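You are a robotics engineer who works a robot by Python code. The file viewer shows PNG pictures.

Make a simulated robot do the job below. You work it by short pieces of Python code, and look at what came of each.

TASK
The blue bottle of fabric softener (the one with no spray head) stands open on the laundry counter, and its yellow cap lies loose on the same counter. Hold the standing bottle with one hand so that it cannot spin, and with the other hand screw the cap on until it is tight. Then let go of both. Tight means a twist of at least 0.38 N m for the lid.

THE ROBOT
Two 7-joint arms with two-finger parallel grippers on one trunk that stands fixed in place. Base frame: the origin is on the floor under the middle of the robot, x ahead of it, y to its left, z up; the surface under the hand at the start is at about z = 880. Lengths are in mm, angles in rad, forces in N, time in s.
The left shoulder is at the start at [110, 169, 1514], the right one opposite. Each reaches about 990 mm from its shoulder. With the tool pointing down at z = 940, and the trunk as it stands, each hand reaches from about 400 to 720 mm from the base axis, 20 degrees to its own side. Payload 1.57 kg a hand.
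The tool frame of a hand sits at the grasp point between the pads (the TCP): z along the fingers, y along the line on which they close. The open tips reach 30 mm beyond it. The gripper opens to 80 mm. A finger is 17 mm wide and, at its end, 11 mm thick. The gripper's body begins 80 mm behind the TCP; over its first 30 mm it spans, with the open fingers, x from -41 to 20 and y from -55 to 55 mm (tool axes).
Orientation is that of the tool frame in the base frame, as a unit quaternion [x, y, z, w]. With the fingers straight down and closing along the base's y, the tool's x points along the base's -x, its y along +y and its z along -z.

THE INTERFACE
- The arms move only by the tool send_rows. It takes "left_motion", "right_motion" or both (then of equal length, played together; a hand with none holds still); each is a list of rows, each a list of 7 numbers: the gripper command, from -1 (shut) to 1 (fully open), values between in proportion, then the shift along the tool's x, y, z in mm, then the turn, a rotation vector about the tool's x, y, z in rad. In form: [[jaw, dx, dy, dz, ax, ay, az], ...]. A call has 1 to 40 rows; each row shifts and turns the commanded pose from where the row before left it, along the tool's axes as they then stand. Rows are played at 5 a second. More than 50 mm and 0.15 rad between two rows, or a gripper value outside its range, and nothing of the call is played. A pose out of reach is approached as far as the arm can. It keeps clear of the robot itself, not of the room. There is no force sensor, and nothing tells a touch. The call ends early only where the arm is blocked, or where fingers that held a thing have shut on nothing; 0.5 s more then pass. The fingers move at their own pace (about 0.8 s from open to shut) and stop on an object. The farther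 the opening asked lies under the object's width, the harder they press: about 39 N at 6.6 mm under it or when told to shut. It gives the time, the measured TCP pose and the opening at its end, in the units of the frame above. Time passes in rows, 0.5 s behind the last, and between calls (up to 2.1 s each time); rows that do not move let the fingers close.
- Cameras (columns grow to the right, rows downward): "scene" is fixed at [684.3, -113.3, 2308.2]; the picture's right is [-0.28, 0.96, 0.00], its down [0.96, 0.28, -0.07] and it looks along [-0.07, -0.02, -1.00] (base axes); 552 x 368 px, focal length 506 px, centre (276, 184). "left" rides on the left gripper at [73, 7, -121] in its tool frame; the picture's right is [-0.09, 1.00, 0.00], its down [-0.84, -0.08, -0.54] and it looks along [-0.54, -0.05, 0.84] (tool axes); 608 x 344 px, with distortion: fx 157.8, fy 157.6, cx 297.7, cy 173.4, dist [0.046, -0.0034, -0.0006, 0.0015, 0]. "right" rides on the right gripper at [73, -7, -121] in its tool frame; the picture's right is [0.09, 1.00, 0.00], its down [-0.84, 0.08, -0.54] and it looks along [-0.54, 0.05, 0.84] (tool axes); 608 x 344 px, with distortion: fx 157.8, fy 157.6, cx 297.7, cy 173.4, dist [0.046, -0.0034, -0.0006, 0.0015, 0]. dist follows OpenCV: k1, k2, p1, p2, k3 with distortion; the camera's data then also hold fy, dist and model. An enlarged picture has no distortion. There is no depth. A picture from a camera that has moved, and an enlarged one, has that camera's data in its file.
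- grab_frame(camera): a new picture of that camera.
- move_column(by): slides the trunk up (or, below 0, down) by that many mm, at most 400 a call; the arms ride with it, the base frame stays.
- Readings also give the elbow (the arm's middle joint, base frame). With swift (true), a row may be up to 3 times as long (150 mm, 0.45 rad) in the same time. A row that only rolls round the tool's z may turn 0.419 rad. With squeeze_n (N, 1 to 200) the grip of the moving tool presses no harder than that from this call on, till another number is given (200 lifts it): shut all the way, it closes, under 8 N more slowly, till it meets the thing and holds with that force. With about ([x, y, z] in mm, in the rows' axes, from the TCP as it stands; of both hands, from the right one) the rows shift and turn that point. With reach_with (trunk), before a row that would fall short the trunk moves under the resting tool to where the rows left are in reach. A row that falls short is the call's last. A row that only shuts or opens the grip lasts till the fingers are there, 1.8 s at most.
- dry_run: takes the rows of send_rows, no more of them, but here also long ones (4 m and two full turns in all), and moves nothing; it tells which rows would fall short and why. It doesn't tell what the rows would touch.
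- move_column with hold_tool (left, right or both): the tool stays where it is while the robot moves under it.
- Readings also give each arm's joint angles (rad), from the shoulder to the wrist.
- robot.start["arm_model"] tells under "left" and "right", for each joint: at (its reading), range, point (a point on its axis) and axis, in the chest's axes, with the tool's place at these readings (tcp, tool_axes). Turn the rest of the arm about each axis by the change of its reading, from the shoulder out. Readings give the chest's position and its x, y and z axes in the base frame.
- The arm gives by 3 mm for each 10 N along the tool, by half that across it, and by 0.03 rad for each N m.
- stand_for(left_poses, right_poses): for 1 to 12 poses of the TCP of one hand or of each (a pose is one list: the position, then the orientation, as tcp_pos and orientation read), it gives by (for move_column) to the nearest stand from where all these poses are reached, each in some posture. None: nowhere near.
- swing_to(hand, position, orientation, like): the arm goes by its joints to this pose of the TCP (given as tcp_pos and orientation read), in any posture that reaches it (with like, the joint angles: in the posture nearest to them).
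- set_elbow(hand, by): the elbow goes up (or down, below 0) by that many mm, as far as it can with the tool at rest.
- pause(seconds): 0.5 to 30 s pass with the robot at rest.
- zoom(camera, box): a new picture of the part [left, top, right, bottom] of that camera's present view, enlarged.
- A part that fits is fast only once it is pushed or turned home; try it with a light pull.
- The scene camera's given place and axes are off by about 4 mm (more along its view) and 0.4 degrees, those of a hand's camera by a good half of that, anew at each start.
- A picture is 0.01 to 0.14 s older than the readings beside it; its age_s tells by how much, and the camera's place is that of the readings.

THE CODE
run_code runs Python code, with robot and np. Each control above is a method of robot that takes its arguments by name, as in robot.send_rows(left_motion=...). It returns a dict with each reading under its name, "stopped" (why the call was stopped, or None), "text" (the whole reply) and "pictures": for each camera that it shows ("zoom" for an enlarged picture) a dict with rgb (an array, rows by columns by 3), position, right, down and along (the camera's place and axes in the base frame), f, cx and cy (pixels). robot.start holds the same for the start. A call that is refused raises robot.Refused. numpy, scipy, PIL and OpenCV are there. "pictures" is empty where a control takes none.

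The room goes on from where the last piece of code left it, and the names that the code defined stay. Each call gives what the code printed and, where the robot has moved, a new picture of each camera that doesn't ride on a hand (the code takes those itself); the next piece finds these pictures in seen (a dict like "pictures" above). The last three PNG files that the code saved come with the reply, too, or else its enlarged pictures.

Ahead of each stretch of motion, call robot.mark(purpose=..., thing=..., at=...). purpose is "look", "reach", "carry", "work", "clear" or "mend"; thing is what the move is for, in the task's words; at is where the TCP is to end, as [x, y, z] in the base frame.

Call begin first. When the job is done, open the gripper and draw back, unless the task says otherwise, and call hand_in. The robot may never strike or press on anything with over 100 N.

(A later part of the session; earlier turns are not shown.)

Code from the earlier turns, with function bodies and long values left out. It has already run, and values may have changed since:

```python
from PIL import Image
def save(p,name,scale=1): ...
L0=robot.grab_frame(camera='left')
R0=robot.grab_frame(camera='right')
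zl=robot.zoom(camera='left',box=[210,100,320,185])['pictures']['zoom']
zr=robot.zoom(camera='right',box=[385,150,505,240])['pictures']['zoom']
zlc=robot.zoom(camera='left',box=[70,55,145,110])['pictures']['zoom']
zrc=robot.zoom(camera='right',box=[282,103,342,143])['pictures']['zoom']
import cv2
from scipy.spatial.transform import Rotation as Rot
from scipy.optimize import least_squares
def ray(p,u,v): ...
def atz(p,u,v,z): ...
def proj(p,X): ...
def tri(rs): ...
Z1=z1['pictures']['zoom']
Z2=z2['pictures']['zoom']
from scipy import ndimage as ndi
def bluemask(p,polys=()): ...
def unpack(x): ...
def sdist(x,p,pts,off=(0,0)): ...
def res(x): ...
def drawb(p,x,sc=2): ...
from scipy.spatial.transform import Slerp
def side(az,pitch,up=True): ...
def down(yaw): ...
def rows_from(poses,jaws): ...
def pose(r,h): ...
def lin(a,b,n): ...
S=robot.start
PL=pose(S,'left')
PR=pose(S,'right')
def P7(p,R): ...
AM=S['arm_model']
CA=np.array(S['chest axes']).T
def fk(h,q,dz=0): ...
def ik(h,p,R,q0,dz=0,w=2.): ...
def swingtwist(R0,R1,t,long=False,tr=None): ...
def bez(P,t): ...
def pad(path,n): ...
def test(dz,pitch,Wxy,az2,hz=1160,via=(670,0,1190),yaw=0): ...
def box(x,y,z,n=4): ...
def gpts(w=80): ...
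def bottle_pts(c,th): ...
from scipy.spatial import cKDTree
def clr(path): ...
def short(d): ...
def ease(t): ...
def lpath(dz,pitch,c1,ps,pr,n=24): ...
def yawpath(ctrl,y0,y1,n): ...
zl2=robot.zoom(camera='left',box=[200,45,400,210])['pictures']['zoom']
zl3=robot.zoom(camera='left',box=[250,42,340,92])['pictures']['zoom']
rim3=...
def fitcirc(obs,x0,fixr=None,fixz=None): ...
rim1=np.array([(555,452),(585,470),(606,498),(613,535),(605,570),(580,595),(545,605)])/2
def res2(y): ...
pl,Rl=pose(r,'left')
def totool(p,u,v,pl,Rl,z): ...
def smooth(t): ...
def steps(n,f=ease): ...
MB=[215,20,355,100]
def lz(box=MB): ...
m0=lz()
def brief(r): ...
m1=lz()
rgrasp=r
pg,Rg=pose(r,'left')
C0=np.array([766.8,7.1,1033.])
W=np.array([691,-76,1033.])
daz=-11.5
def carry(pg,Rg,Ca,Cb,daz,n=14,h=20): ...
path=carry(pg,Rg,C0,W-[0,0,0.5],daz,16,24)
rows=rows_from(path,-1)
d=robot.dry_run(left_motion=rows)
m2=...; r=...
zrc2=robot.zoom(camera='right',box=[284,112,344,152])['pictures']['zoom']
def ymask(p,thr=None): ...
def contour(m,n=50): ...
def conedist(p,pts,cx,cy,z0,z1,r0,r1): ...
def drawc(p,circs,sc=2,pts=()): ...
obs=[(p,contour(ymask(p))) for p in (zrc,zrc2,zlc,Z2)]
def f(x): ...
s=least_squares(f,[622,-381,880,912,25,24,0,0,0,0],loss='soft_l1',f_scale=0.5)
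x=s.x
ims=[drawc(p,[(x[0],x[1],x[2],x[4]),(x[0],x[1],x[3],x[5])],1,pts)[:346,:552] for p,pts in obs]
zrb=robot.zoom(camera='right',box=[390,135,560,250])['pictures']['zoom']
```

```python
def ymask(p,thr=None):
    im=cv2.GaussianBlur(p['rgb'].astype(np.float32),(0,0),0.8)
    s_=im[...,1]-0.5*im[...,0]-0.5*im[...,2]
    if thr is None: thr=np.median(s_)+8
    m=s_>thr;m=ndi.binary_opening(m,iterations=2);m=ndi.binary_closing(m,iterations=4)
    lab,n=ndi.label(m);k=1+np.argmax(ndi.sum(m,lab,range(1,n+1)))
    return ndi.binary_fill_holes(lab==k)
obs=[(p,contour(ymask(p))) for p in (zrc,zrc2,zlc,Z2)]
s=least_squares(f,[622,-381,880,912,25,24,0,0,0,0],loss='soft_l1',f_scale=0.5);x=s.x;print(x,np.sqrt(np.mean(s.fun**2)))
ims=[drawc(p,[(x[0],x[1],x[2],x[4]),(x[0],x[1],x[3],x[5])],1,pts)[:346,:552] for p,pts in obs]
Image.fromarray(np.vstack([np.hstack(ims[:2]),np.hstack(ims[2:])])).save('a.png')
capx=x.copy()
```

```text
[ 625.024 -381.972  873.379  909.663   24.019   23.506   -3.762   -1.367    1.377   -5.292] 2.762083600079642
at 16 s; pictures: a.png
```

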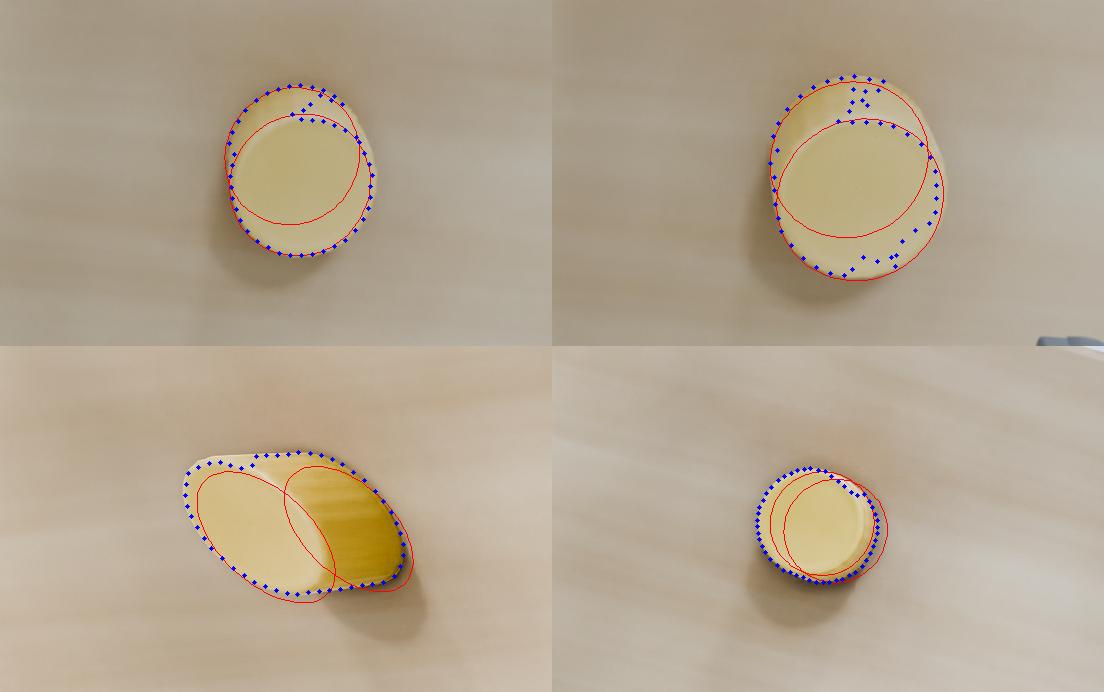

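```python
pr,Rr=pose(r,'right')
cap=np.array([624,-382.]);yaw1=105
n=16
path=[(bez([pr,[610,-394,1080],[*cap,1020],[*cap,965]],ease(t)),Rot.from_euler('z',yaw1*ease(t),degrees=True)*Rr) for t in np.linspace(0,1,n+1)]
rows=rows_from(path,1)
d=robot.dry_run(right_motion=rows+[[1,0,0,25,0,0,0]]*2);print(short(d))
if 'every row' in d['text']:
    robot.mark(purpose='reach',thing='yellow cap',at=[624,-382,918])
    r=robot.send_rows(right_motion=rows);brief(r)
    R2=robot.grab_frame(camera='right')['pictures']['right'];save(R2,'a.png',2)
    zrc3=robot.zoom(camera='right',box=[230,105,370,185])['pictures']['zoom'];save(zrc3,'b.png',2)
```

```text
every row is in reach
t 20.1 stopped None
left [683.4, -80.0, 1037.7] [0.817, 0.227, 0.511, -0.143] w 65.1 [0.002, 0.597, -0.611, -0.157, -0.909, -0.464, -1.056]
right [622.6, -380.9, 966.8] [0.793, -0.61, 0.003, 0.001] w 79.9 [1.229, 0.552, -0.565, -0.028, 0.07, -0.497, -1.932]
{"right joints allow a turn about the tool's z of": [5.061, -1.047]} [5.2, -2.9, 1341.3]
at 20 s; pictures: scene, a.png, b.png
```

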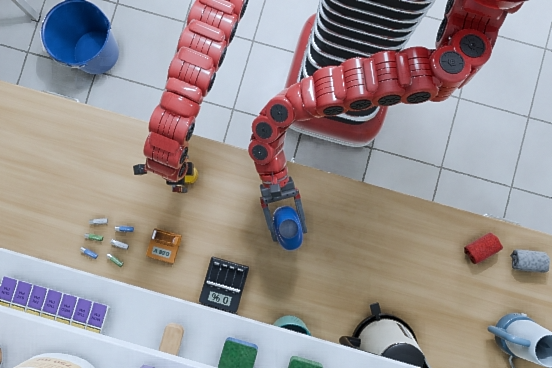

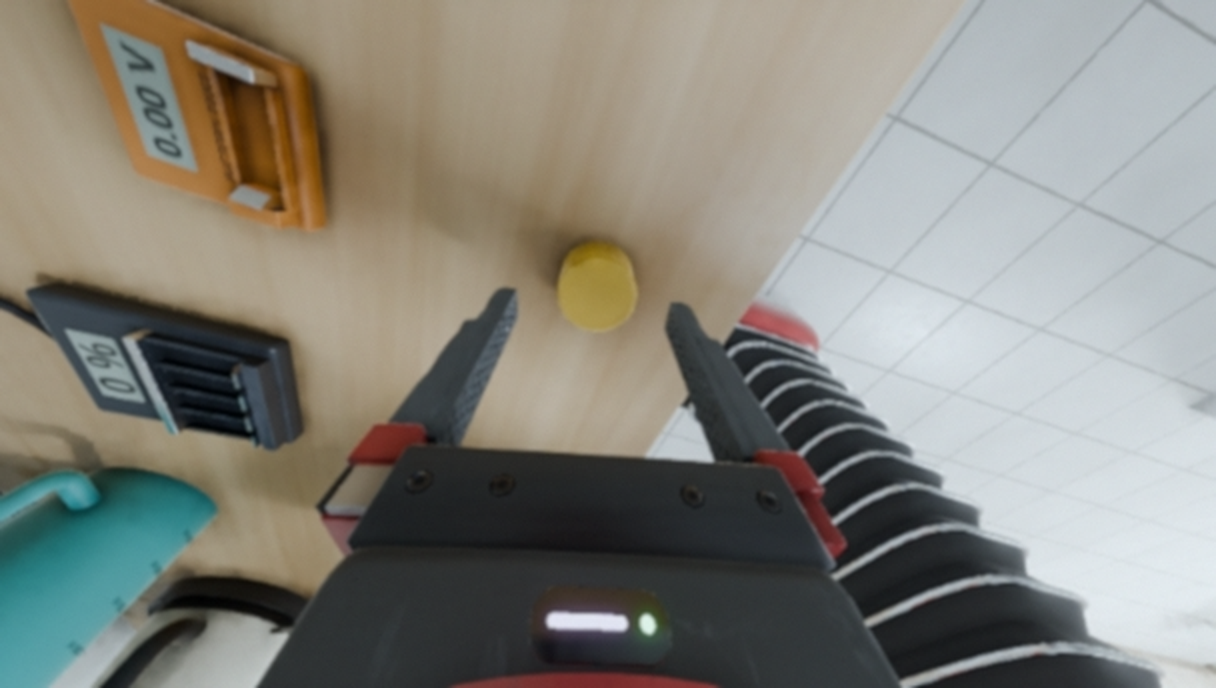

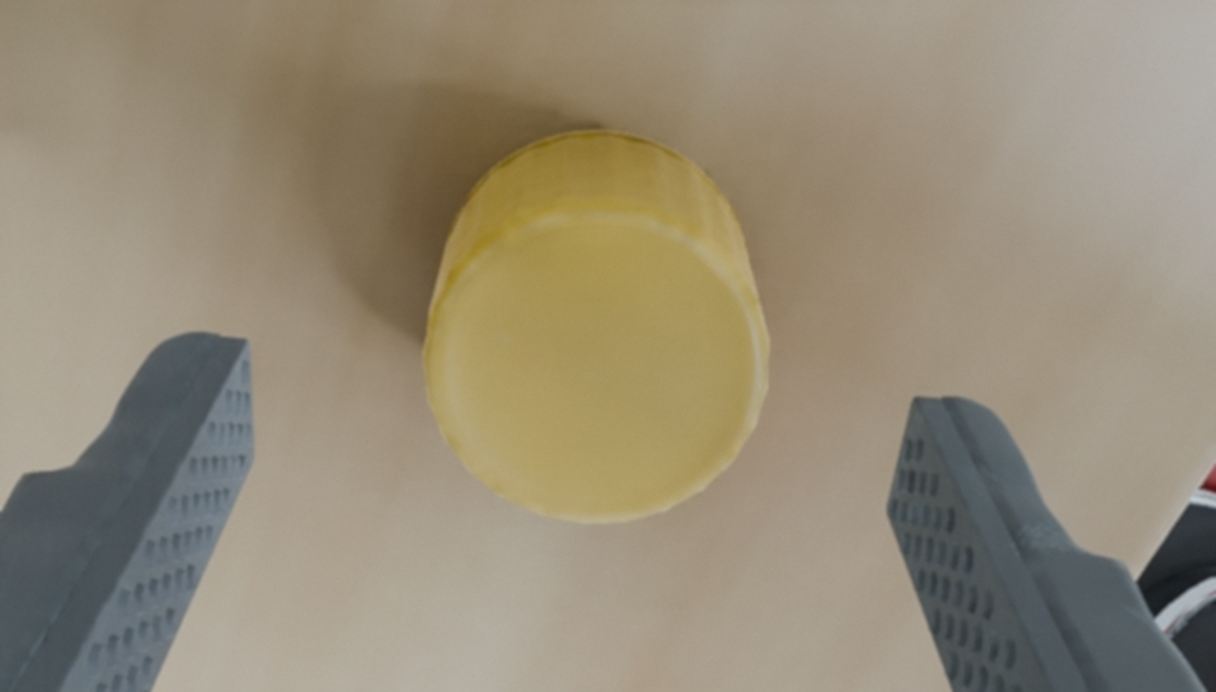

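```python
pr,Rr=pose(r,'right')
tips=((247,340),(915,397),(254,457),(887,512))
for uv in tips: print(totool(zrc3,uv[0]/2,uv[1]/2,pr,Rr,30),totool(zrc3,uv[0]/2,uv[1]/2,pr,Rr,26))
print(Rr.inv().apply(zrc3['position']-pr))
c3=np.array([(598,129),(545,138),(495,166),(458,215),(438,280),(424,355),(432,410),(462,463),(510,501),(590,523),(665,511),(705,489),(750,433),(769,380),(768,335),(752,270),(733,208),(698,166),(650,139)])/2
c2=np.array([(853,75),(815,85),(786,111),(772,150),(773,190),(780,228),(803,259),(852,277),(900,266),(932,236),(946,190),(940,150),(925,110),(893,82)],float)-[552,0]
c1_=np.array([(911,85),(875,95),(850,118),(837,160),(840,198),(862,238),(912,258),(955,244),(979,212),(985,180),(975,138),(960,108),(938,91)],float)-[608,0]
cl=np.array([(183,145),(190,120),(215,109),(260,107),(305,106),(340,117),(378,150),(403,200),(398,228),(380,239),(340,243),(298,249),(255,238),(210,202),(190,172)],float)
obs=[(zrc,c1_),(zrc2,c2),(zrc3,c3),(zlc,cl)]
def f(x):
    offs=[x[6:8],x[6:8],(0,0),x[8:10]]
    return np.concatenate([conedist(p,pts,x[0]+o[0],x[1]+o[1],*x[2:6]) for (p,pts),o in zip(obs,offs)]+[x[6:8]*0.3,x[8:10]*0.1,[(x[2]-880)*0.2]])
s=least_squares(f,[622,-381,880,912,25,24,0,0,0,0]);x=s.x;print(x,np.sqrt(np.mean(s.fun**2)))
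Image.fromarray(drawc(zrc3,[(x[0],x[1],x[2],x[4]),(x[0],x[1],x[3],x[5])],2,c3)).save('a.png')
capx=x.copy();print(Rr.inv().apply(np.array([x[0],x[1],900])-pr))
```

```text
[  6.717 -40.901  30.   ] [  8.465 -39.992  26.   ]
[ 6.638 38.602 30.   ] [ 8.388 37.404 26.   ]
[ -8.68 -40.72  30.  ] [ -6.523 -39.816  26.   ]
[-9.275 38.549 30.   ] [-7.102 37.352 26.   ]
[  72.661   -6.611 -120.855]
[ 619.831 -376.003  874.561  909.285   24.953   24.377    4.318   -4.693    1.113   -7.548] 0.643576823552948
[-5.842  1.558 66.763]
at 20 s; pictures: a.png
```

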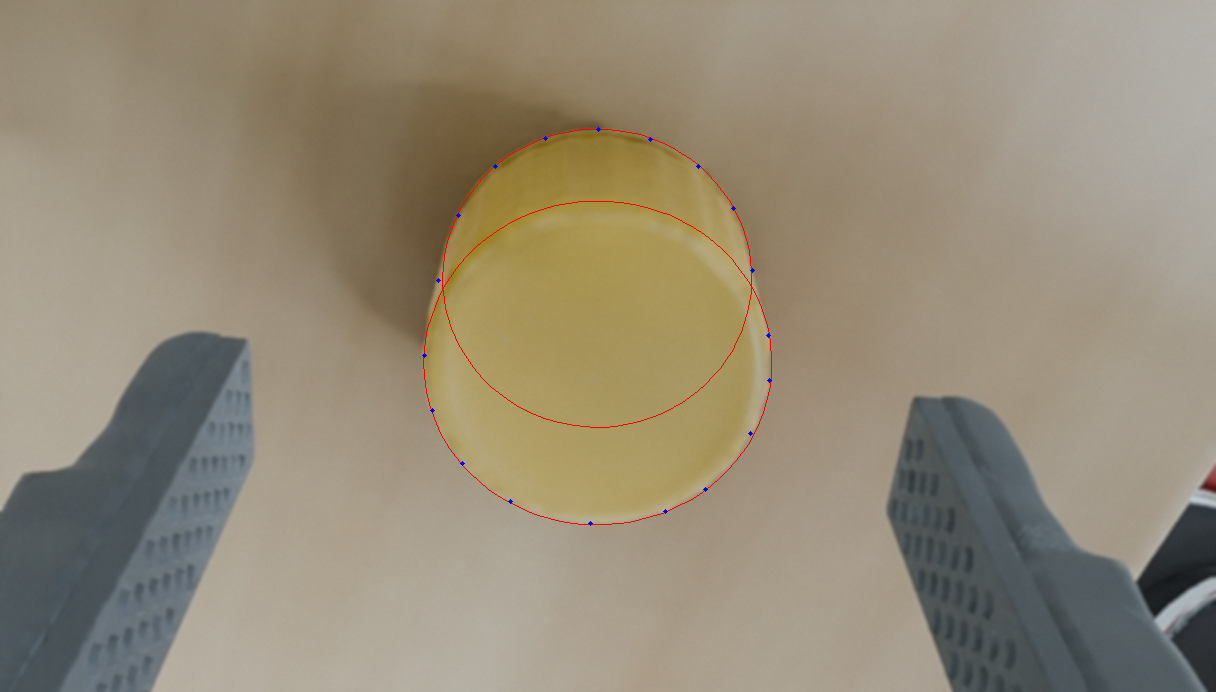

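```python
rim_zr=np.array([(752,578),(770,548),(810,524),(860,510),(895,513),(909,532),(895,560),(860,582),(820,597),(780,602),(758,594)])/2
rim_zrb=np.array([(721,603),(735,575),(775,548),(825,530),(870,524),(900,531),(909,548),(895,575),(860,598),(810,618),(765,625),(733,620)])/2
rim_m0=np.array([(189,450),(205,390),(260,320),(350,260),(470,212),(600,186),(720,180),(840,194),(940,232),(1003,287),(1023,350),(1000,425),(930,497),(820,558),(700,595),(595,614),(500,616),(400,607),(300,578),(222,523)])/2
rim_m2=np.array([(171,462),(188,400),(245,328),(350,263),(460,220),(580,197),(690,191),(800,202),(900,234),(970,285),(997,355),(975,432),(905,505),(800,565),(680,604),(570,625),(480,628),(380,617),(280,588),(203,533)])/2
tt=np.linspace(0,2*np.pi,10,endpoint=False);rim_Z1=np.stack([268.7+42.8*np.cos(tt),207+43*np.sin(tt)],1)
cZ2=np.array([(258,122),(228,131),(210,153),(205,180),(213,208),(235,228),(270,237),(300,228),(320,205),(326,180),(318,155),(292,131)],float)
def corr(p,m,off=(0,0,0),rot=(0,0,0)):
    A=np.stack([p['right'],p['down'],p['along']],1);A2=Rot.from_rotvec(np.array(rot)*1e-3).as_matrix()@A@Rot.from_rotvec(np.array(m[3:6])*1e-3).as_matrix()
    q={k:v for k,v in p.items()};q['position']=p['position']+A@np.array(m[:3])+np.array(off);q['right'],q['down'],q['along']=A2.T;return q
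def rays(p,pts):
    pts=np.asarray(pts,float);d=np.outer((pts[:,0]-p['cx'])/p['f'],p['right'])+np.outer((pts[:,1]-p['cy'])/p['f'],p['down'])+p['along'];return p['position'],d
def circd(p,pts,cx,cy,z,rr):
    t=np.linspace(0,2*np.pi,721);uv=proj(p,np.stack([cx+rr*np.cos(t),cy+rr*np.sin(t),0*t+z],1))
    i=np.argmin(((pts[:,None]-uv[None,:-1])**2).sum(2),1);T=uv[i+1]-uv[i];T/=np.linalg.norm(T,axis=1)[:,None];D=pts-uv[i]
    return T[:,0]*D[:,1]-T[:,1]*D[:,0]
def coned(p,pts,cx,cy,z0,z1,r0,r1,ch=1.5):
    zz=np.concatenate([np.linspace(z0,z1-ch,30),[z1-0.3*ch,z1]]);rr=np.concatenate([np.linspace(r0,r1,30),[r1-0.3*ch,r1-ch]])
    o,d=rays(p,pts);P=o+d[:,None]*((zz[None]-o[2])/d[:,2:3])[...,None]
    return (np.hypot(P[...,0]-cx,P[...,1]-cy)-rr).min(1)
def toolcam(p,h):
    sgn=1 if h=='left' else -1
    ref=L0['pictures']['left'] if h=='left' else R0['pictures']['right']
    q=dict(p);q['position']=np.array([72.7,6.6*sgn,-120.9])
    M=Rot.from_euler('z',sgn*np.arctan2(0.091,0.9958)).as_matrix();a=np.arcsin(0.5405)
    q['right']=M@[0,1,0];q['down']=M@[-np.cos(a),0,-np.sin(a)];q['along']=M@[-np.sin(a),0,np.cos(a)];return q
for p,(pp,RR),h in ((zrc3,(pr,Rr),'right'),(zrc,PR,'right'),(zl2,(pl,Rl),'left'),(zl,PL,'left'),(m1,pose(rgrasp,'left'),'left')):
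    print(h,RR.inv().apply(p['position']-pp),RR.inv().apply(p['right']),RR.inv().apply(p['along']),toolcam(p,h)['along'])
tipsR=np.array(tips)/2;tipsL=np.array(((427,436),(770,406),(441,492),(767,465)))/2
def f(x):
    mR,mL,mS=x[0:6],x[6:12],x[12:18];cp=x[18:24];mo=x[24:28];mw=[x[28],x[29],mo[2],mo[3]];hw=x[30];V=x[31:].reshape(-1,6)
    c=lambda p,m,i:corr(p,m,V[i,:3],V[i,3:])
    T=np.array([(hw,-40,30),(hw,40,30),(-hw,-40,30),(-hw,40,30)])
    return np.concatenate([
     coned(c(zrc,mR,0),c1_,*cp)/0.6,circd(c(zr,mR,0),rim_zr,*mo),coned(c(zrc2,mR,1),c2,*cp)/0.5,circd(c(zrb,mR,1),rim_zrb,*mw),coned(c(zrc3,mR,2),c3,*cp)/0.3,
     coned(c(zlc,mL,3),cl,*cp)/0.6,circd(c(zl,mL,3),rim1,*mo)/1.5,circd(c(zl3,mL,4),rim3,*mo),circd(c(m0,mL,5),rim_m0,*mo),circd(c(m2,mL,6),rim_m2,*mw),
     circd(corr(Z1,mS),rim_Z1,*mo),coned(corr(Z2,mS),cZ2,*cp)/0.6,
     (proj(corr(toolcam(zrc3,'right'),mR),T)-tipsR).ravel()/1.5,(proj(corr(toolcam(zl2,'left'),mL),T)-tipsL).ravel()/1.0,
     mR[:3]/2.5,mR[3:]/4,mL[:3]/2.5,mL[3:]/4,mS[:3]/[4,4,8],mS[3:]/7,(V/[1.2,1.2,1.2,2,2,2]).ravel(),[(cp[2]-880)/5]])
x0=np.concatenate([np.zeros(18),[622,-380,879,914,24.6,24],[767,7,1115,22.4],[691,-76],[7.8],np.zeros(42)])
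s=least_squares(f,x0);x=s.x;sd=np.sqrt(np.diag(np.linalg.inv(s.jac.T@s.jac)))
print('rms',np.sqrt(np.mean(s.fun**2)))
for n_,a_,b_ in (('mR',0,6),('mL',6,12),('mS',12,18),('cap',18,24),('mouth',24,28),('work',28,31)): print(n_,x[a_:b_],sd[a_:b_])
print(x[31:].reshape(-1,6))
BA=x.copy();mR,mL,mS=x[0:6],x[6:12],x[12:18]
print('cap in tool',Rr.inv().apply(np.array([x[18],x[19],900])-pr-x[43:46]))
```

```text
right [  72.661   -6.611 -120.855] [0.091 0.996 0.   ] [-0.54   0.049  0.84 ] [-0.538  0.049  0.841]
right [  72.743   -6.457 -121.568] [ 0.092  0.996 -0.   ] [-0.541  0.05   0.839] [-0.538  0.049  0.841]
left [  71.078    8.33  -121.701] [-0.093  0.996 -0.   ] [-0.541 -0.05   0.84 ] [-0.538 -0.049  0.841]
left [  70.7      6.542 -121.187] [-0.092  0.996  0.   ] [-0.537 -0.05   0.842] [-0.538 -0.049  0.841]
left [  71.254    8.625 -120.238] [-0.091  0.996  0.   ] [-0.54 -0.05  0.84] [-0.538 -0.049  0.841]
rms 0.5088449007511269
mR [ 1.085  0.056 -2.207  2.147  0.633 -1.008] [0.489 0.517 0.669 2.772 2.481 1.937]
mL [ 0.425 -0.363  5.046 -0.807 -1.74  -0.456] [0.404 0.337 0.762 1.532 1.854 2.134]
mS [-0.807 -0.778  8.817  0.366  5.332  6.499] [3.43  3.513 3.196 2.754 2.636 2.672]
cap [ 621.046 -379.173  877.347  912.222   25.003   24.406] [0.79  0.733 1.466 1.42  0.185 0.163]
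mouth [ 765.778    7.336 1113.802   21.727] [0.776 0.743 0.828 0.111]
work [690.289 -75.15    7.79 ] [1.013 1.137 0.162]
[[-0.999 -0.357  0.008  0.338  0.934 -0.35 ]
 [-0.229  1.105  0.312  0.231 -0.152  0.455]
 [ 1.639 -1.28   0.383 -0.567 -0.914 -0.233]
 [-1.563 -0.696 -0.59  -0.876  1.499 -0.446]
 [ 0.933  1.778  0.272 -0.017  0.643  0.295]
 [ 0.257 -0.359  0.386  0.78  -0.299 -0.097]
 [ 0.024 -0.098 -0.423 -1.088 -0.201 -0.018]]
cap in tool [-4.126  2.454 67.154]
at 20 s; pictures: none, as the robot has not moved
```

```python
tgt=pr+Rr.apply([-4.1,2.4,67.15]);tgt[2]=pr[2]-51
Rt=down(105)
sl=Slerp([0,1],Rot.concatenate([Rr,Rt]))
path=[(bez([pr,[tgt[0],tgt[1],pr[2]-25],tgt],ease(t)),sl(0.6*t)) for t in np.linspace(0,1,6)]
rows=rows_from(path,[0.9,0.8,0.7,0.6,0.6])+[[0.6,0,0,0,0,0,0],[-1,0,0,0,0,0,0]]
robot.mark(purpose='reach',thing='yellow cap',at=[float(v) for v in tgt])
r=robot.send_rows(right_motion=rows);brief(r)
zrc4=robot.zoom(camera='right',box=[220,115,380,205])['pictures']['zoom'];save(zrc4,'b.png',2)
m3=lz();print(m2['position'],m3['position'],zrc4['position'],zrc4['position']-zrc3['position'],tgt-pr)
rcap=r
```

```text
t 23.0 stopped None
left [683.4, -80.0, 1037.7] [0.817, 0.227, 0.511, -0.143] w 65.1 [0.002, 0.597, -0.611, -0.157, -0.909, -0.464, -1.056]
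right [619.3, -379.0, 915.3] [0.794, -0.608, 0.0, 0.001] w 48.5 [1.166, 0.534, -0.529, -0.063, 0.023, -0.443, -1.95]
{"right joints allow a turn about the tool's z of": [5.236, -1.047]} [5.3, -2.9, 1341.3]
[ 622.3 -124.5 1155.2] [ 620.6 -125.6 1154.5] [ 643.1 -447.7 1038.3] [ -4.1   1.1 -49.8] [ -3.134   2.995 -51.   ]
at 23 s; pictures: scene, b.png
```

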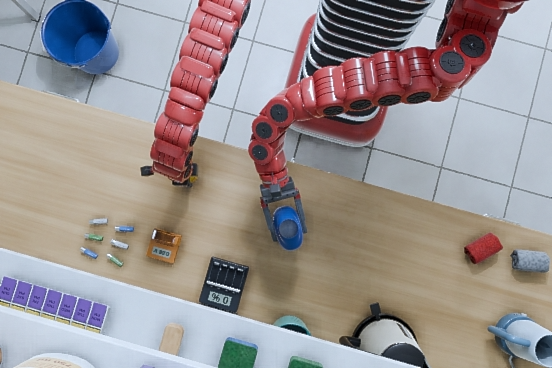

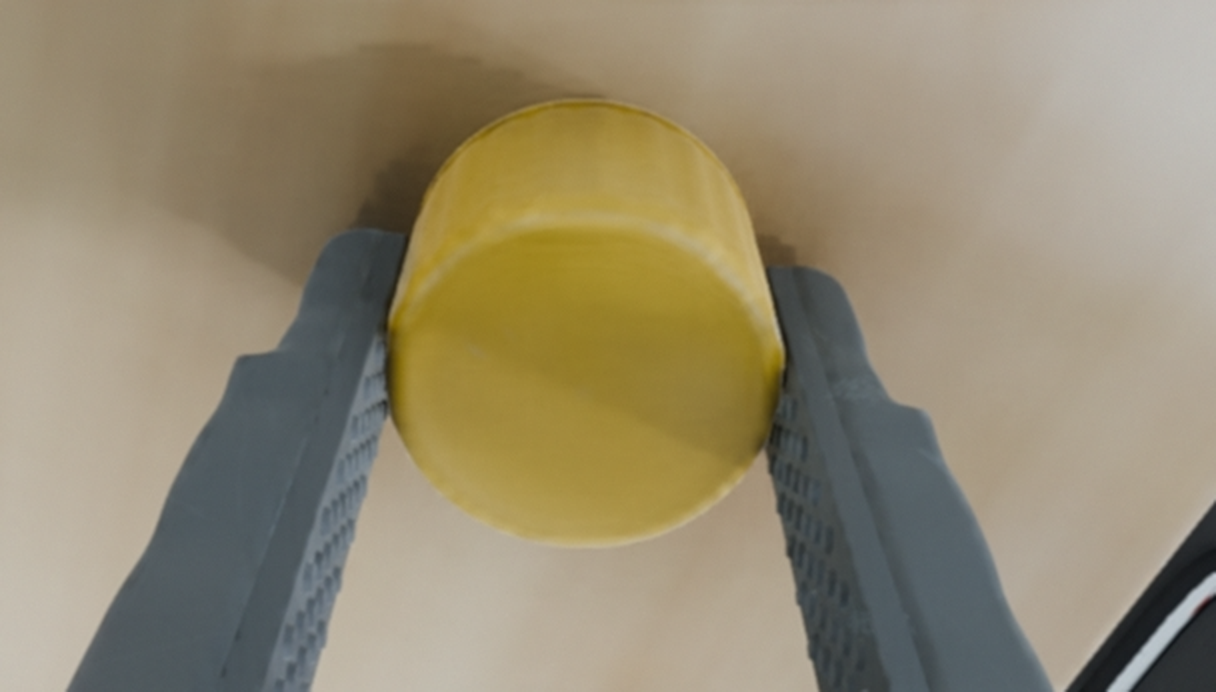

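```python
c4=np.array([(590,98),(530,106),(475,133),(432,182),(412,235),(398,285),(388,345),(394,420),(425,477),(485,524),(580,548),(660,535),(725,495),(765,445),(784,365),(770,290),(752,222),(725,167),(685,129),(640,106)])/2
tc=corr(toolcam(zrc4,'right'),mR)
def flip(p):
    q=dict(p)
    for k in('position','right','down','along'): q[k]=np.array(p[k])*[1,-1,-1]
    return q
s=least_squares(lambda y:coned(flip(tc),c4,y[0],-y[1],-y[2]-34.9,-y[2],25.0,24.4),[0,0,3]);print(s.x,s.fun)
s2=least_squares(lambda y:coned(flip(tc),c4,y[0],-y[1],-4-34.9,-4,25.0+y[2],24.4+y[2]),[0,0,0]);print(s2.x,s2.fun)
pr,Rr=pose(r,'right');pl,Rl=pose(r,'left')
M=np.array([689.5,-76,1113.8])
LT=cKDTree(Rl.apply(np.vstack([gpts(65)[:-96],box((55,90),(-12,26),(-160,-115),6),box((-55,55),(-55,55),(-290,-150),8)]))+pl)
BT=cKDTree(bottle_pts(M[:2],np.radians(31)))
tt=np.linspace(0,2*np.pi,24);capp=np.vstack([np.stack([25*np.cos(tt),25*np.sin(tt),0*tt+z],1) for z in(4,20,39)])
def rclr(path,w=49): 
    g=np.vstack([gpts(w),capp]);return np.array([[T.query(R.apply(g)+p)[0].min() for p,R in path] for T in (LT,BT)]).round(0)
for yaw2 in (170,180,190,200):
    n=22
    path=[(bez([pr,pr+[0,0,150],[680,-350,1172],[712,-190,1172],[M[0],M[1],1166]],ease(t)),down(105+(yaw2-105)*smooth(t)) if t>0 else Rr) for t in np.linspace(0,1,n+1)]
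    print(yaw2,short(robot.dry_run(right_motion=rows_from(path,-1))))
print(rclr(path));print(np.array([p for p,_ in path]).round(0).T)
```

```text
[0.935 0.132 4.377] [ 0.085  0.083  0.173  0.078  0.104  0.161 -0.445 -0.333 -0.052  0.034  0.194  0.188 -0.073 -0.028 -0.075  0.026 -0.162 -0.163 -0.077  0.132]
[ 1.138  0.115 -0.086] [ 0.079  0.078  0.173  0.087  0.12   0.177 -0.428 -0.321 -0.044  0.037  0.195  0.191 -0.066 -0.017 -0.058  0.044 -0.144 -0.156 -0.077  0.128]
170 every row is in reach
180 every row is in reach
190 every row is in reach
200 right hand would fall short: row 17, 18, 19, 20 (row 17: joint 2, 6, 7 at its end; short by 22.0 mm and 0.087 rad; no clear posture reaches the last pose from here; it does with the tool turned by [0.244, 0.087, 0.0] rad about the base axes)
[[111. 110. 111. 113. 115. 118. 118. 110. 103.  93.  86.  84.  78.  63.  50.  39.  29.  27.  30.  31.  37.  43.  47.]
 [201. 201. 200. 198. 195. 192. 191. 189. 183. 176. 169. 155. 139. 120.  99.  77.  55.  36.  23.  16.  15.  15.  14.]]
[[ 619.  620.  620.  622.  625.  629.  634.  640.  647.  655.  662.  670.  677.  683.  688.  692.  694.  696.  696.  695.  694.  692.  690.]
 [-379. -379. -378. -377. -375. -371. -366. -358. -348. -336. -320. -302. -281. -259. -235. -211. -187. -163. -141. -121. -103.  -88.  -76.]
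 [ 915.  931.  949.  969.  991. 1013. 1036. 1058. 1079. 1098. 1114. 1129. 1141. 1150. 1157. 1162. 1165. 1167. 1168. 1168. 1167. 1167. 1166.]]
at 23 s; pictures: scene
```

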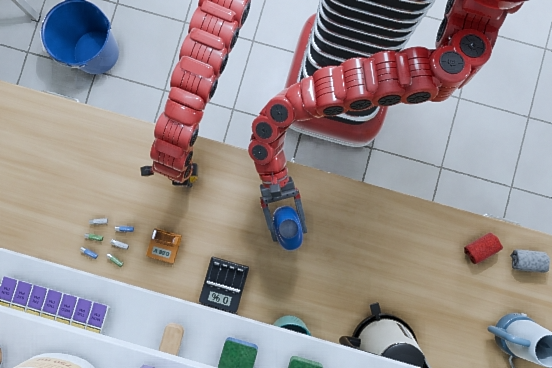

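```python
yaw2=185;n=22
end=np.array([M[0],M[1],1164])-down(yaw2).apply([1.0,0.1,0])
path=[(bez([pr,pr+[0,0,150],[682,-350,1172],[716,-190,1172],end],ease(t)),down(105+(yaw2-105)*smooth(t)) if t>0 else Rr) for t in np.linspace(0,1,n+1)]
rows=rows_from(path,-1)
d=robot.dry_run(right_motion=rows);print(short(d))
if 'every row' in d['text']:
    robot.mark(purpose='carry',thing='yellow cap',at=[float(end[0]),float(end[1]),1152.])
    r=robot.send_rows(right_motion=rows);brief(r);print(end)
    RB=[220,105,380,195];MB2=[195,0,375,105]
    def rz(box=RB): return robot.zoom(camera='right',box=box)['pictures']['zoom']
    h_r=rz();h_l=lz(MB2);save(h_r,'a.png',2);save(h_l,'b.png',2)
    save(robot.grab_frame(camera='right')['pictures']['right'],'c.png',2)
```

```text
every row is in reach
t 28.2 stopped None
left [680.8, -72.0, 1030.7] [0.812, 0.256, 0.511, -0.116] w 72.1 [0.063, 0.6, -0.649, -0.159, -0.89, -0.456, -0.963]
right [692.9, -82.3, 1169.1] [0.999, 0.034, 0.006, 0.006] w 48.1 [0.33, 0.634, -0.309, 0.056, 0.195, -0.681, -2.855]
{"right joints allow a turn about the tool's z of": [5.76, 0.0]} [5.7, -1.0, 1341.7]
[ 688.495  -75.988 1164.   ]
at 28 s; pictures: scene, a.png, b.png, c.png
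```

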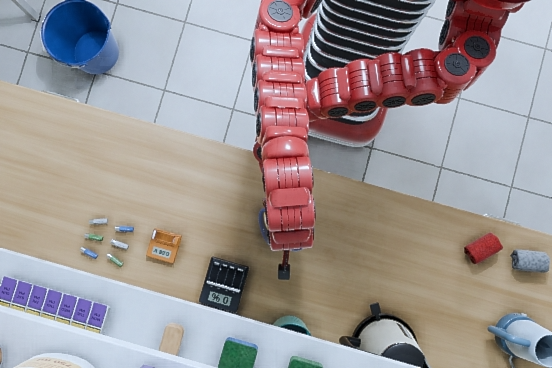

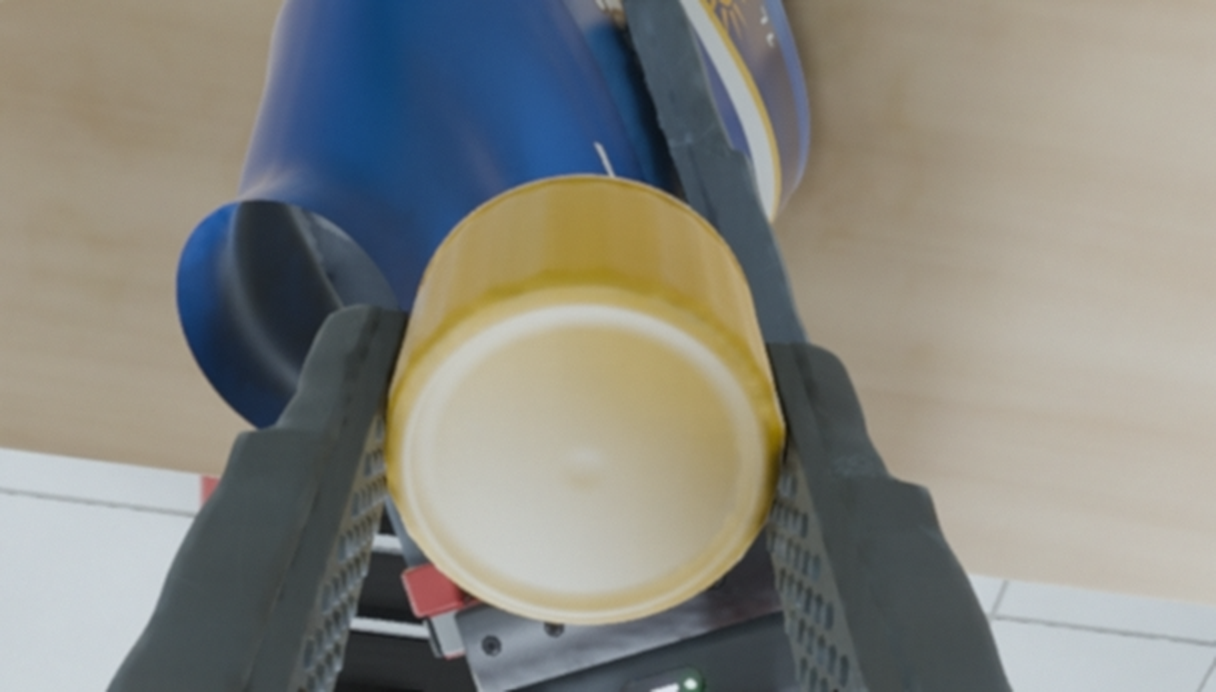

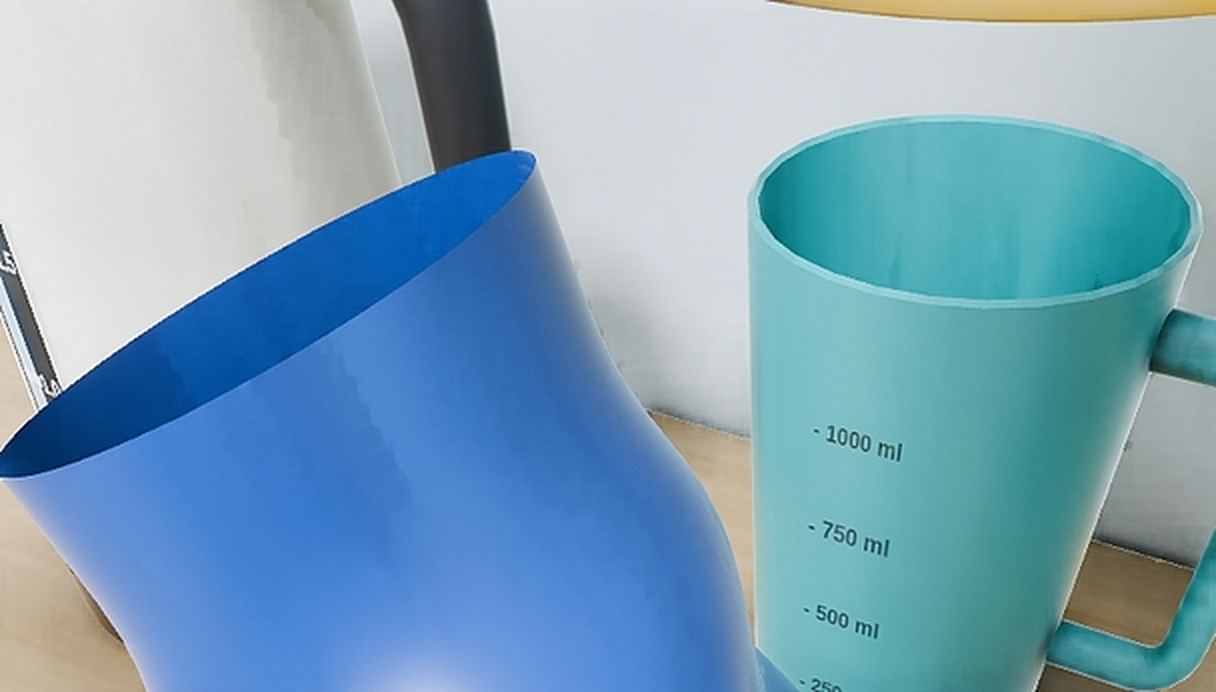

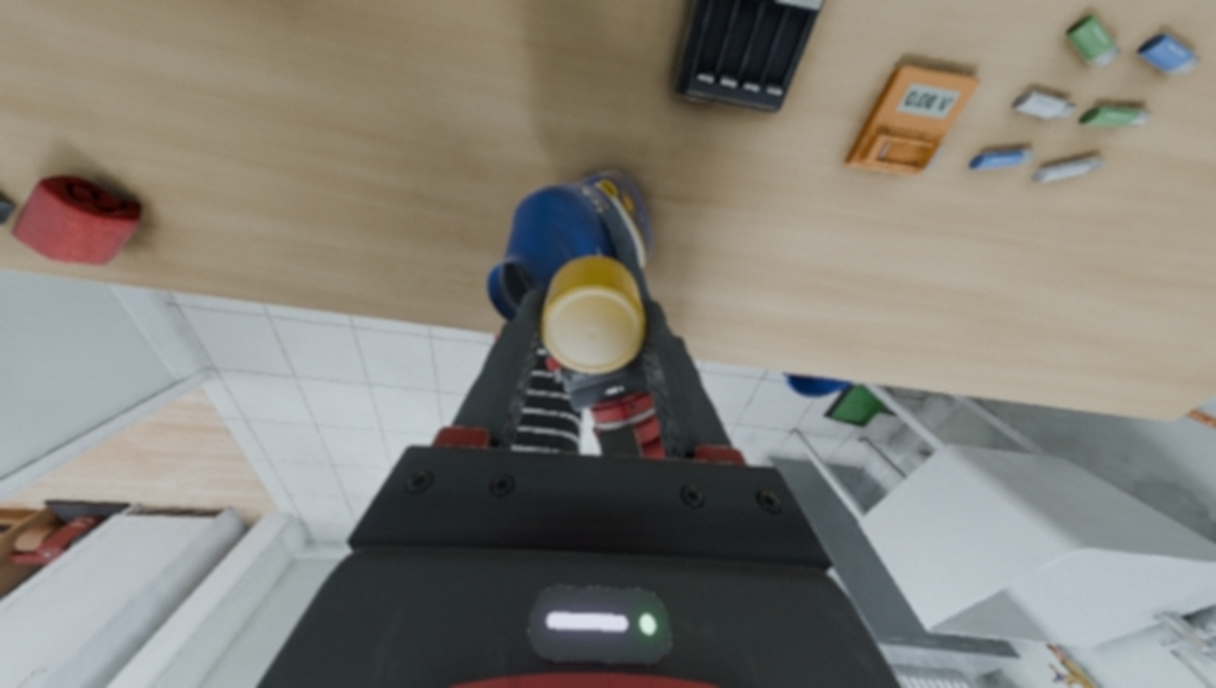

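```python
print(r['text'])
print(rcap['left_elbow'],rcap['right_elbow'])
for h in('left','right'): print(h,fk(h,r[h+'_joint angles'],-87)[0].round(0))
print(fk('left',rcap['left_joint angles'],-87)[0].round(0))
zs3=robot.zoom(camera='scene',box=[200,0,520,290])['pictures']['zoom'];save(zs3,'a.png',2)
Lm=robot.grab_frame(camera='left')['pictures']['left'];save(Lm,'b.png',2)
zrm=robot.zoom(camera='right',box=[220,70,360,170])['pictures']['zoom'];save(zrm,'c.png',2)
rmis=r
```

```text
time_s: 28.2
left_tcp_pos: [680.8, -72.0, 1030.7]
left_orientation: [0.812, 0.256, 0.511, -0.116]
left_gripper_width: 72.1
left_joint angles: [0.063, 0.6, -0.649, -0.159, -0.89, -0.456, -0.963]
left_elbow: [383.5, -60.6, 1257.9]
right_tcp_pos: [692.9, -82.3, 1169.1]
right_orientation: [0.999, 0.034, 0.006, 0.006]
right_gripper_width: 48.1
right_joint angles: [0.33, 0.634, -0.309, 0.056, 0.195, -0.681, -2.855]
right_elbow: [505.4, -147.7, 1393.2]
right joints allow a turn about the tool's z of: [5.76, 0.0]
trunk travel left (down, up): [-740.0, 150.0]
chest position: [5.7, -1.0, 1341.7]
chest axes: [[1.0, -0.0002, -0.0042], [0.0002, 1.0, 0.0007], [0.0042, -0.0007, 1.0]]
[383.1, -71.3, 1263.0] [437.5, -354.7, 1246.9]
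left [[ 110.  170. 1427.]
 [ 200.  175. 1281.]
 [ 311.  167. 1307.]
 [ 385.  -51. 1324.]
 [ 407.  -94. 1294.]
 [ 517. -126. 1201.]
 [ 563.  -99. 1174.]
 [ 683.  -29. 1105.]]
right [[ 110. -169. 1427.]
 [ 195. -198. 1281.]
 [ 300. -201. 1315.]
 [ 498. -130. 1406.]
 [ 546. -112. 1433.]
 [ 678.  -63. 1402.]
 [ 679.  -64. 1342.]
 [ 682.  -66. 1187.]]
[[ 110.  170. 1427.]
 [ 201.  170. 1281.]
 [ 311.  155. 1306.]
 [ 387.  -62. 1326.]
 [ 410. -105. 1297.]
 [ 521. -139. 1206.]
 [ 567. -111. 1180.]
 [ 686.  -38. 1112.]]
at 28 s; pictures: a.png, b.png, c.png
```

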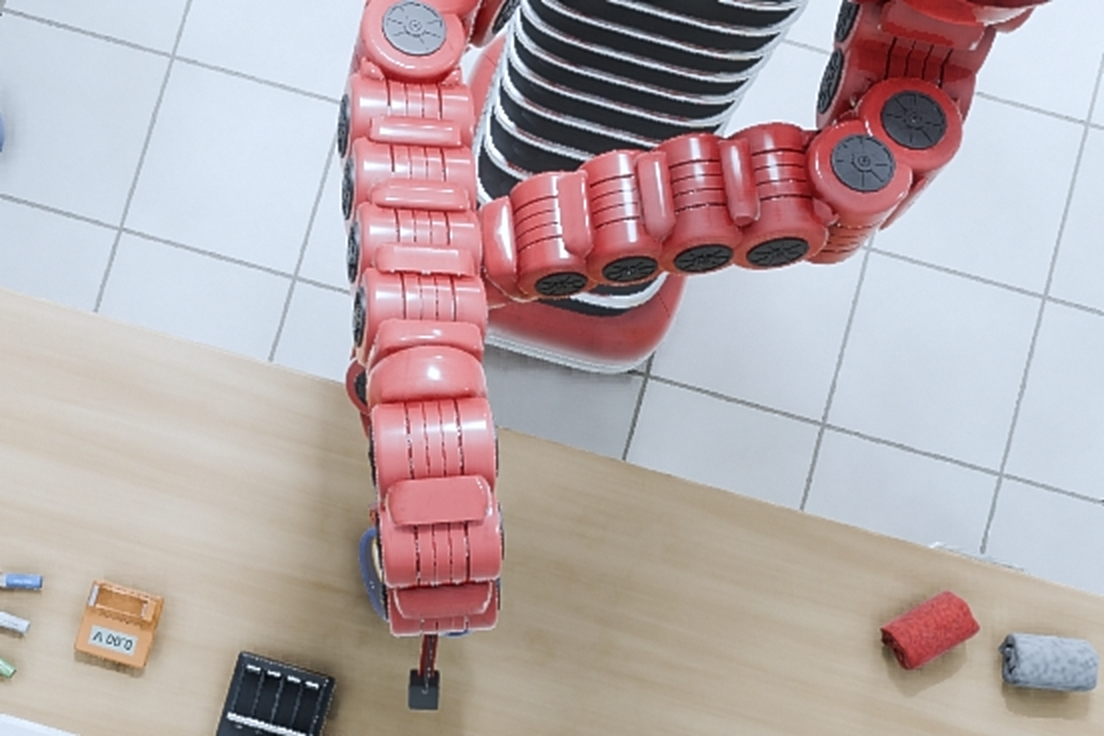

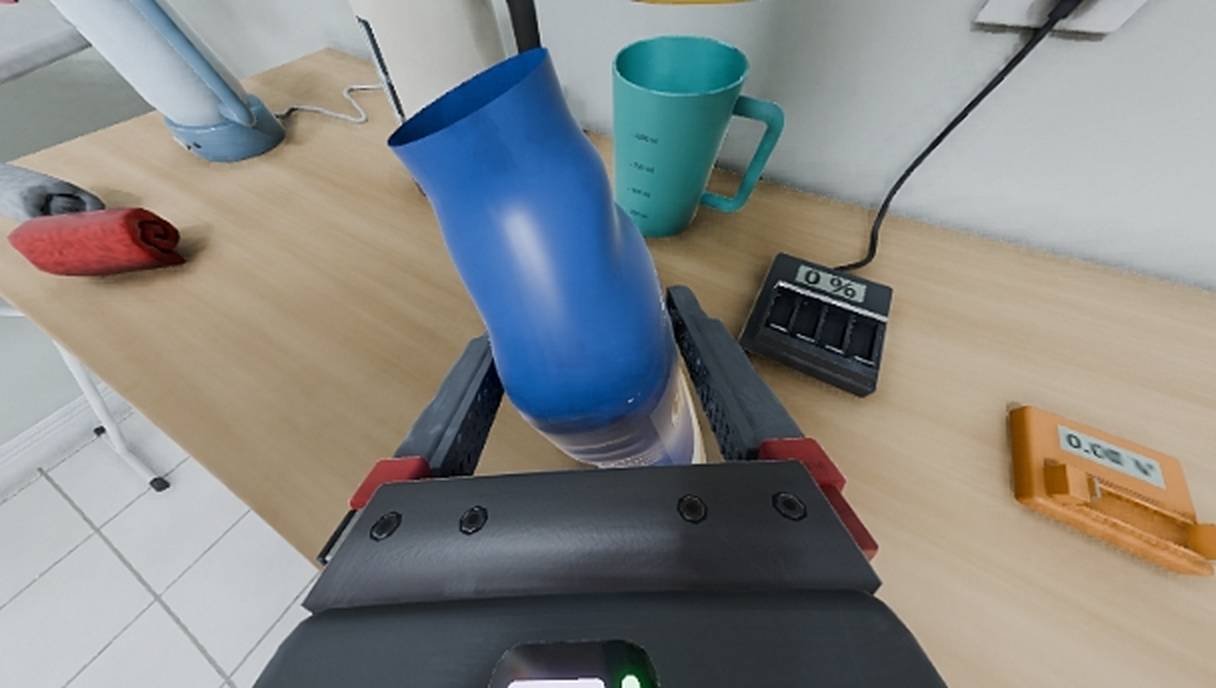

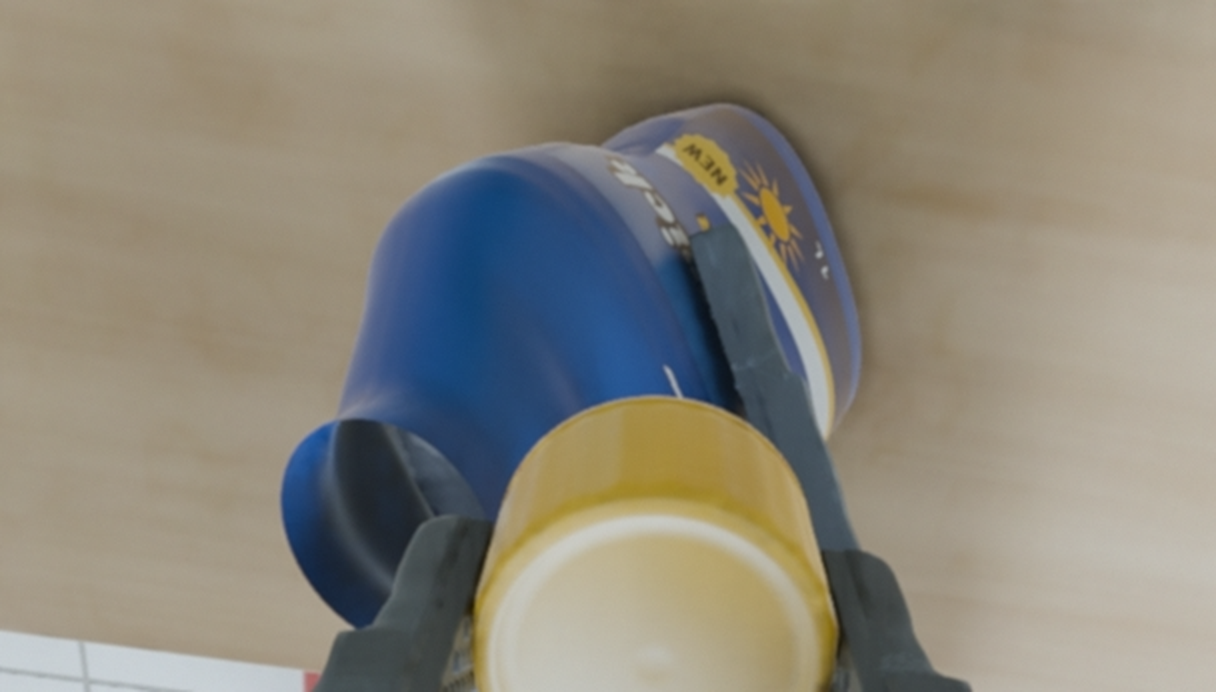

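```python
def chain(h,q,par,chest):
    sg=1 if h=='left' else -1
    d0,l2,l23,l3,l34,l4,l45,l56,l6,l67,o1,o7=par
    p=np.array(AM[h]['point'][0]);R=Rot.from_euler('z',sg*(q[0]+o1)).as_matrix();P=[p.copy()];F=[R.copy()]
    def step(l,ax,a):
        nonlocal p,R
        p=p+R@np.array([0,0,-l]);R=R@Rot.from_rotvec(np.array(ax,float)*a).as_matrix();P.append(p.copy());F.append(R.copy())
    for l in(d0,l2,l2): step(l,[0,-1,0],q[1])
    for l in(l23,l3): step(l,[sg,0,0],q[2])
    for l in(l34,l4,l4,l4): step(l,[0,-1,0],q[3])
    step(l45,[0,0,sg],q[4])
    for l in(l56,l6,l6): step(l,[0,-1,0],q[5])
    step(l67,[0,0,sg],q[6]+o7);step(155,[0,0,1],0)
    return (CA@np.array(P).T).T+chest,Rot.from_matrix(CA@R@np.diag([-1.,1,-1])),[CA@f_ for f_ in F]
data=[(h,rr) for rr in (S,rgrasp,rcap,rmis) for h in('left','right')]
def f(par):
    o=[]
    for h,rr in data:
        P,R_,_=chain(h,rr[h+'_joint angles'],par,np.array(rr['chest position']))
        o+=[P[-1]-rr[h+'_tcp_pos'],P[9]-rr[h+'_elbow'],200*(R_*pose(rr,h)[1].inv()).as_rotvec()]
    return np.concatenate(o+[(par-p0)[:10]*0.5])
p0=np.array([84.4,57.9,57.2,57.9,57,57.9,57.6,42,57.9,60,0,0])
s=least_squares(f,p0);par=s.x;print(par,np.abs(s.fun).max())
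def dense(P,n=6): return np.vstack([np.linspace(a,b,n,endpoint=False) for a,b in zip(P[:-1],P[1:])])
def armgap(ql,qr,ch):
    A=dense(chain('left',ql,par,ch)[0][:-1]);Bq=dense(chain('right',qr,par,ch)[0][:-1])
    D=np.linalg.norm(A[:,None]-Bq[None],axis=2);i,j=np.unravel_index(D.argmin(),D.shape);return D.min().round(1),A[i].round(0),Bq[j].round(0)
ch=np.array(r['chest position'])
print('now',armgap(r['left_joint angles'],r['right_joint angles'],ch),'undeflected left',armgap(rcap['left_joint angles'],r['right_joint angles'],ch))
def ik2(h,p,R,q0,ez=None,w=1.):
    lo,hi=np.array(AM[h]['range']).T;q0=np.clip(q0,lo+1e-4,hi-1e-4)
    def f(q):
        P,R_,_=chain(h,q,par,ch);return np.concatenate([P[-1]-p,300*(R_*R.inv()).as_rotvec(),w*(q-q0)*[1,3,2,4,1,3,1],[0 if ez is None else 0.3*(P[9,2]-ez)]])
    s=least_squares(f,q0,bounds=(lo,hi));return s.x,np.linalg.norm(s.fun[:6])
q=np.array(rcap['left_joint angles'])
for ez in range(1260,1040,-20):
    q,e_=ik2('left',*pose(rcap,'left'),q,ez);P=chain('left',q,par,ch)[0]
    print(ez,q,round(e_,1),P[9].round(0),'gap',armgap(q,r['right_joint angles'],ch)[0],'minz',P[:-1,2].min().round(0))
# bottle lean
rim_h=np.array([(0,452),(60,394),(150,325),(250,262),(350,210),(440,172),(510,151),(536,160),(515,198),(450,252),(350,319),(250,381),(150,432),(60,468),(10,479)])/2
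rim_hr=np.array([(177,290),(188,238),(215,210),(255,200),(305,208),(355,242),(390,290),(190,345),(220,395),(255,424)])/2
def circ3(p,pts,c,nv,rr):
    nv=np.array(nv,float);nv/=np.linalg.norm(nv);a=np.cross([0,1,0],nv);a/=np.linalg.norm(a);b=np.cross(nv,a)
    t=np.linspace(0,2*np.pi,721);uv=proj(p,np.array(c)+rr*(np.outer(np.cos(t),a)+np.outer(np.sin(t),b)))
    i=np.argmin(((pts[:,None]-uv[None,:-1])**2).sum(2),1);T=uv[i+1]-uv[i];T/=np.linalg.norm(T,axis=1)[:,None];D=pts-uv[i]
    return T[:,0]*D[:,1]-T[:,1]*D[:,0]
def fitmouth(obs,x0,rr=21.73):
    s=least_squares(lambda y:np.concatenate([circ3(p,pts,y[:3],[y[3],y[4],1],rr) for p,pts in obs]),x0);return s.x,np.sqrt(np.mean(s.fun**2))
print(fitmouth([(corr(m2,mL),rim_m2)],[690,-75,1113,0,0]),fitmouth([(corr(m0,mL),rim_m0)],[766,7,1113,0,0]))
print(fitmouth([(corr(h_l,mL),rim_h)],[690,-35,1108,0,0.35]))
print(fitmouth([(corr(h_l,mL),rim_h),(corr(h_r,mR),rim_hr)],[690,-35,1108,0,0.35]))
```

```text
[85.607 56.717 57.515 60.31  58.48  57.047 62.968 47.368 61.323 57.713  0.001 -0.   ] 4.405071855661845
now (np.float64(142.1), array([ 404., -100., 1231.]), array([ 390., -187., 1343.])) undeflected left (np.float64(133.8), array([ 406., -110., 1234.]), array([ 390., -187., 1343.]))
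1260 [ 0.001  0.593 -0.609 -0.153 -0.921 -0.467 -1.064] 0.0 [ 385.  -71. 1260.] gap 134.1 minz 1105.0
1240 [ 0.072  0.552 -0.628 -0.113 -1.024 -0.497 -1.14 ] 1.7 [ 387.  -59. 1244.] gap 147.2 minz 1105.0
1220 [ 0.107  0.505 -0.628 -0.075 -1.155 -0.521 -1.227] 4.6 [ 387.  -53. 1226.] gap 158.1 minz 1104.0
1200 [ 0.139  0.432 -0.628 -0.019 -1.37  -0.54  -1.375] 5.7 [ 379.  -48. 1198.] gap 170.4 minz 1104.0
1180 [ 0.145  0.364 -0.628  0.033 -1.573 -0.539 -1.521] 2.9 [ 365.  -49. 1173.] gap 178.5 minz 1105.0
1160 [ 0.129  0.326 -0.624  0.065 -1.681 -0.53  -1.606] 0.0 [ 354.  -51. 1160.] gap 182.8 minz 1105.0
1140 [-0.016  0.29  -0.559  0.132 -1.734 -0.511 -1.745] 0.0 [ 340.  -66. 1140.] gap 188.5 minz 1105.0
1120 [-0.25   0.278 -0.436  0.204 -1.642 -0.499 -1.881] 0.0 [ 331.  -81. 1120.] gap 194.5 minz 1105.0
1100 [-0.557  0.278 -0.231  0.263 -1.392 -0.508 -1.99 ] 0.0 [ 330.  -89. 1100.] gap 201.5 minz 1095.0
1080 [-0.869  0.275  0.019  0.288 -1.063 -0.532 -2.011] 1.0 [ 335.  -83. 1090.] gap 206.6 minz 1084.0
1060 [-0.879  0.272  0.027  0.291 -1.053 -0.532 -2.012] 2.7 [ 334.  -81. 1088.] gap 208.1 minz 1082.0
(array([ 690.287,  -74.995, 1114.25 ,    0.001,   -0.002]), np.float64(0.4001842767846941)) (array([ 765.485,    7.655, 1113.365,    0.   ,    0.002]), np.float64(0.3029812316403555))
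(array([ 683.155,  -37.566, 1109.541,   -0.068,    0.374]), np.float64(0.5584033027201227))
(array([ 681.623,  -38.441, 1110.025,   -0.065,    0.376]), np.float64(1.6050547633336805))
at 28 s; pictures: none, as the robot has not moved
```

```python
print(Lm['position'],h_l['position'])
pr,Rr=pose(r,'right')
v=Rr.inv().apply([9,-60,0])
rows=[[-1,*(v*s_),0,0,0] for s_ in steps(6)]
d=robot.dry_run(right_motion=rows);print(short(d))
robot.mark(purpose='mend',thing='yellow cap',at=[698,-137,1165])
r=robot.send_rows(right_motion=rows);print(r['text'])
Lm=robot.grab_frame(camera='left')['pictures']['left'];save(Lm,'b.png',2)
save(robot.grab_frame(camera='right')['pictures']['right'],'c.png',2)
print(armgap(r['left_joint angles'],r['right_joint angles'],ch))
```

```text
[ 617.9 -111.  1149.6] [ 617.9 -111.  1149.6]
every row is in reach
time_s: 30.5
left_tcp_pos: [684.2, -79.1, 1036.3]
left_orientation: [0.818, 0.225, 0.51, -0.143]
left_gripper_width: 70.4
left_joint angles: [0.0, 0.597, -0.611, -0.159, -0.908, -0.463, -1.056]
left_elbow: [386.1, -70.1, 1261.8]
right_tcp_pos: [699.2, -134.8, 1163.9]
right_orientation: [0.999, 0.045, -0.001, 0.0]
right_gripper_width: 48.2
right_joint angles: [0.403, 0.62, -0.297, 0.066, 0.183, -0.689, -2.972]
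right_elbow: [509.9, -183.1, 1381.2]
right joints allow a turn about the tool's z of: [5.934, 0.0]
trunk travel left (down, up): [-740.0, 150.0]
chest position: [6.1, -1.3, 1341.8]
chest axes: [[1.0, 0.0, -0.0045], [0.0, 1.0, 0.001], [0.0045, -0.001, 1.0]]
(np.float64(141.8), array([ 413., -124., 1224.]), array([ 399., -208., 1337.]))
at 30 s; pictures: scene, b.png, c.png
```

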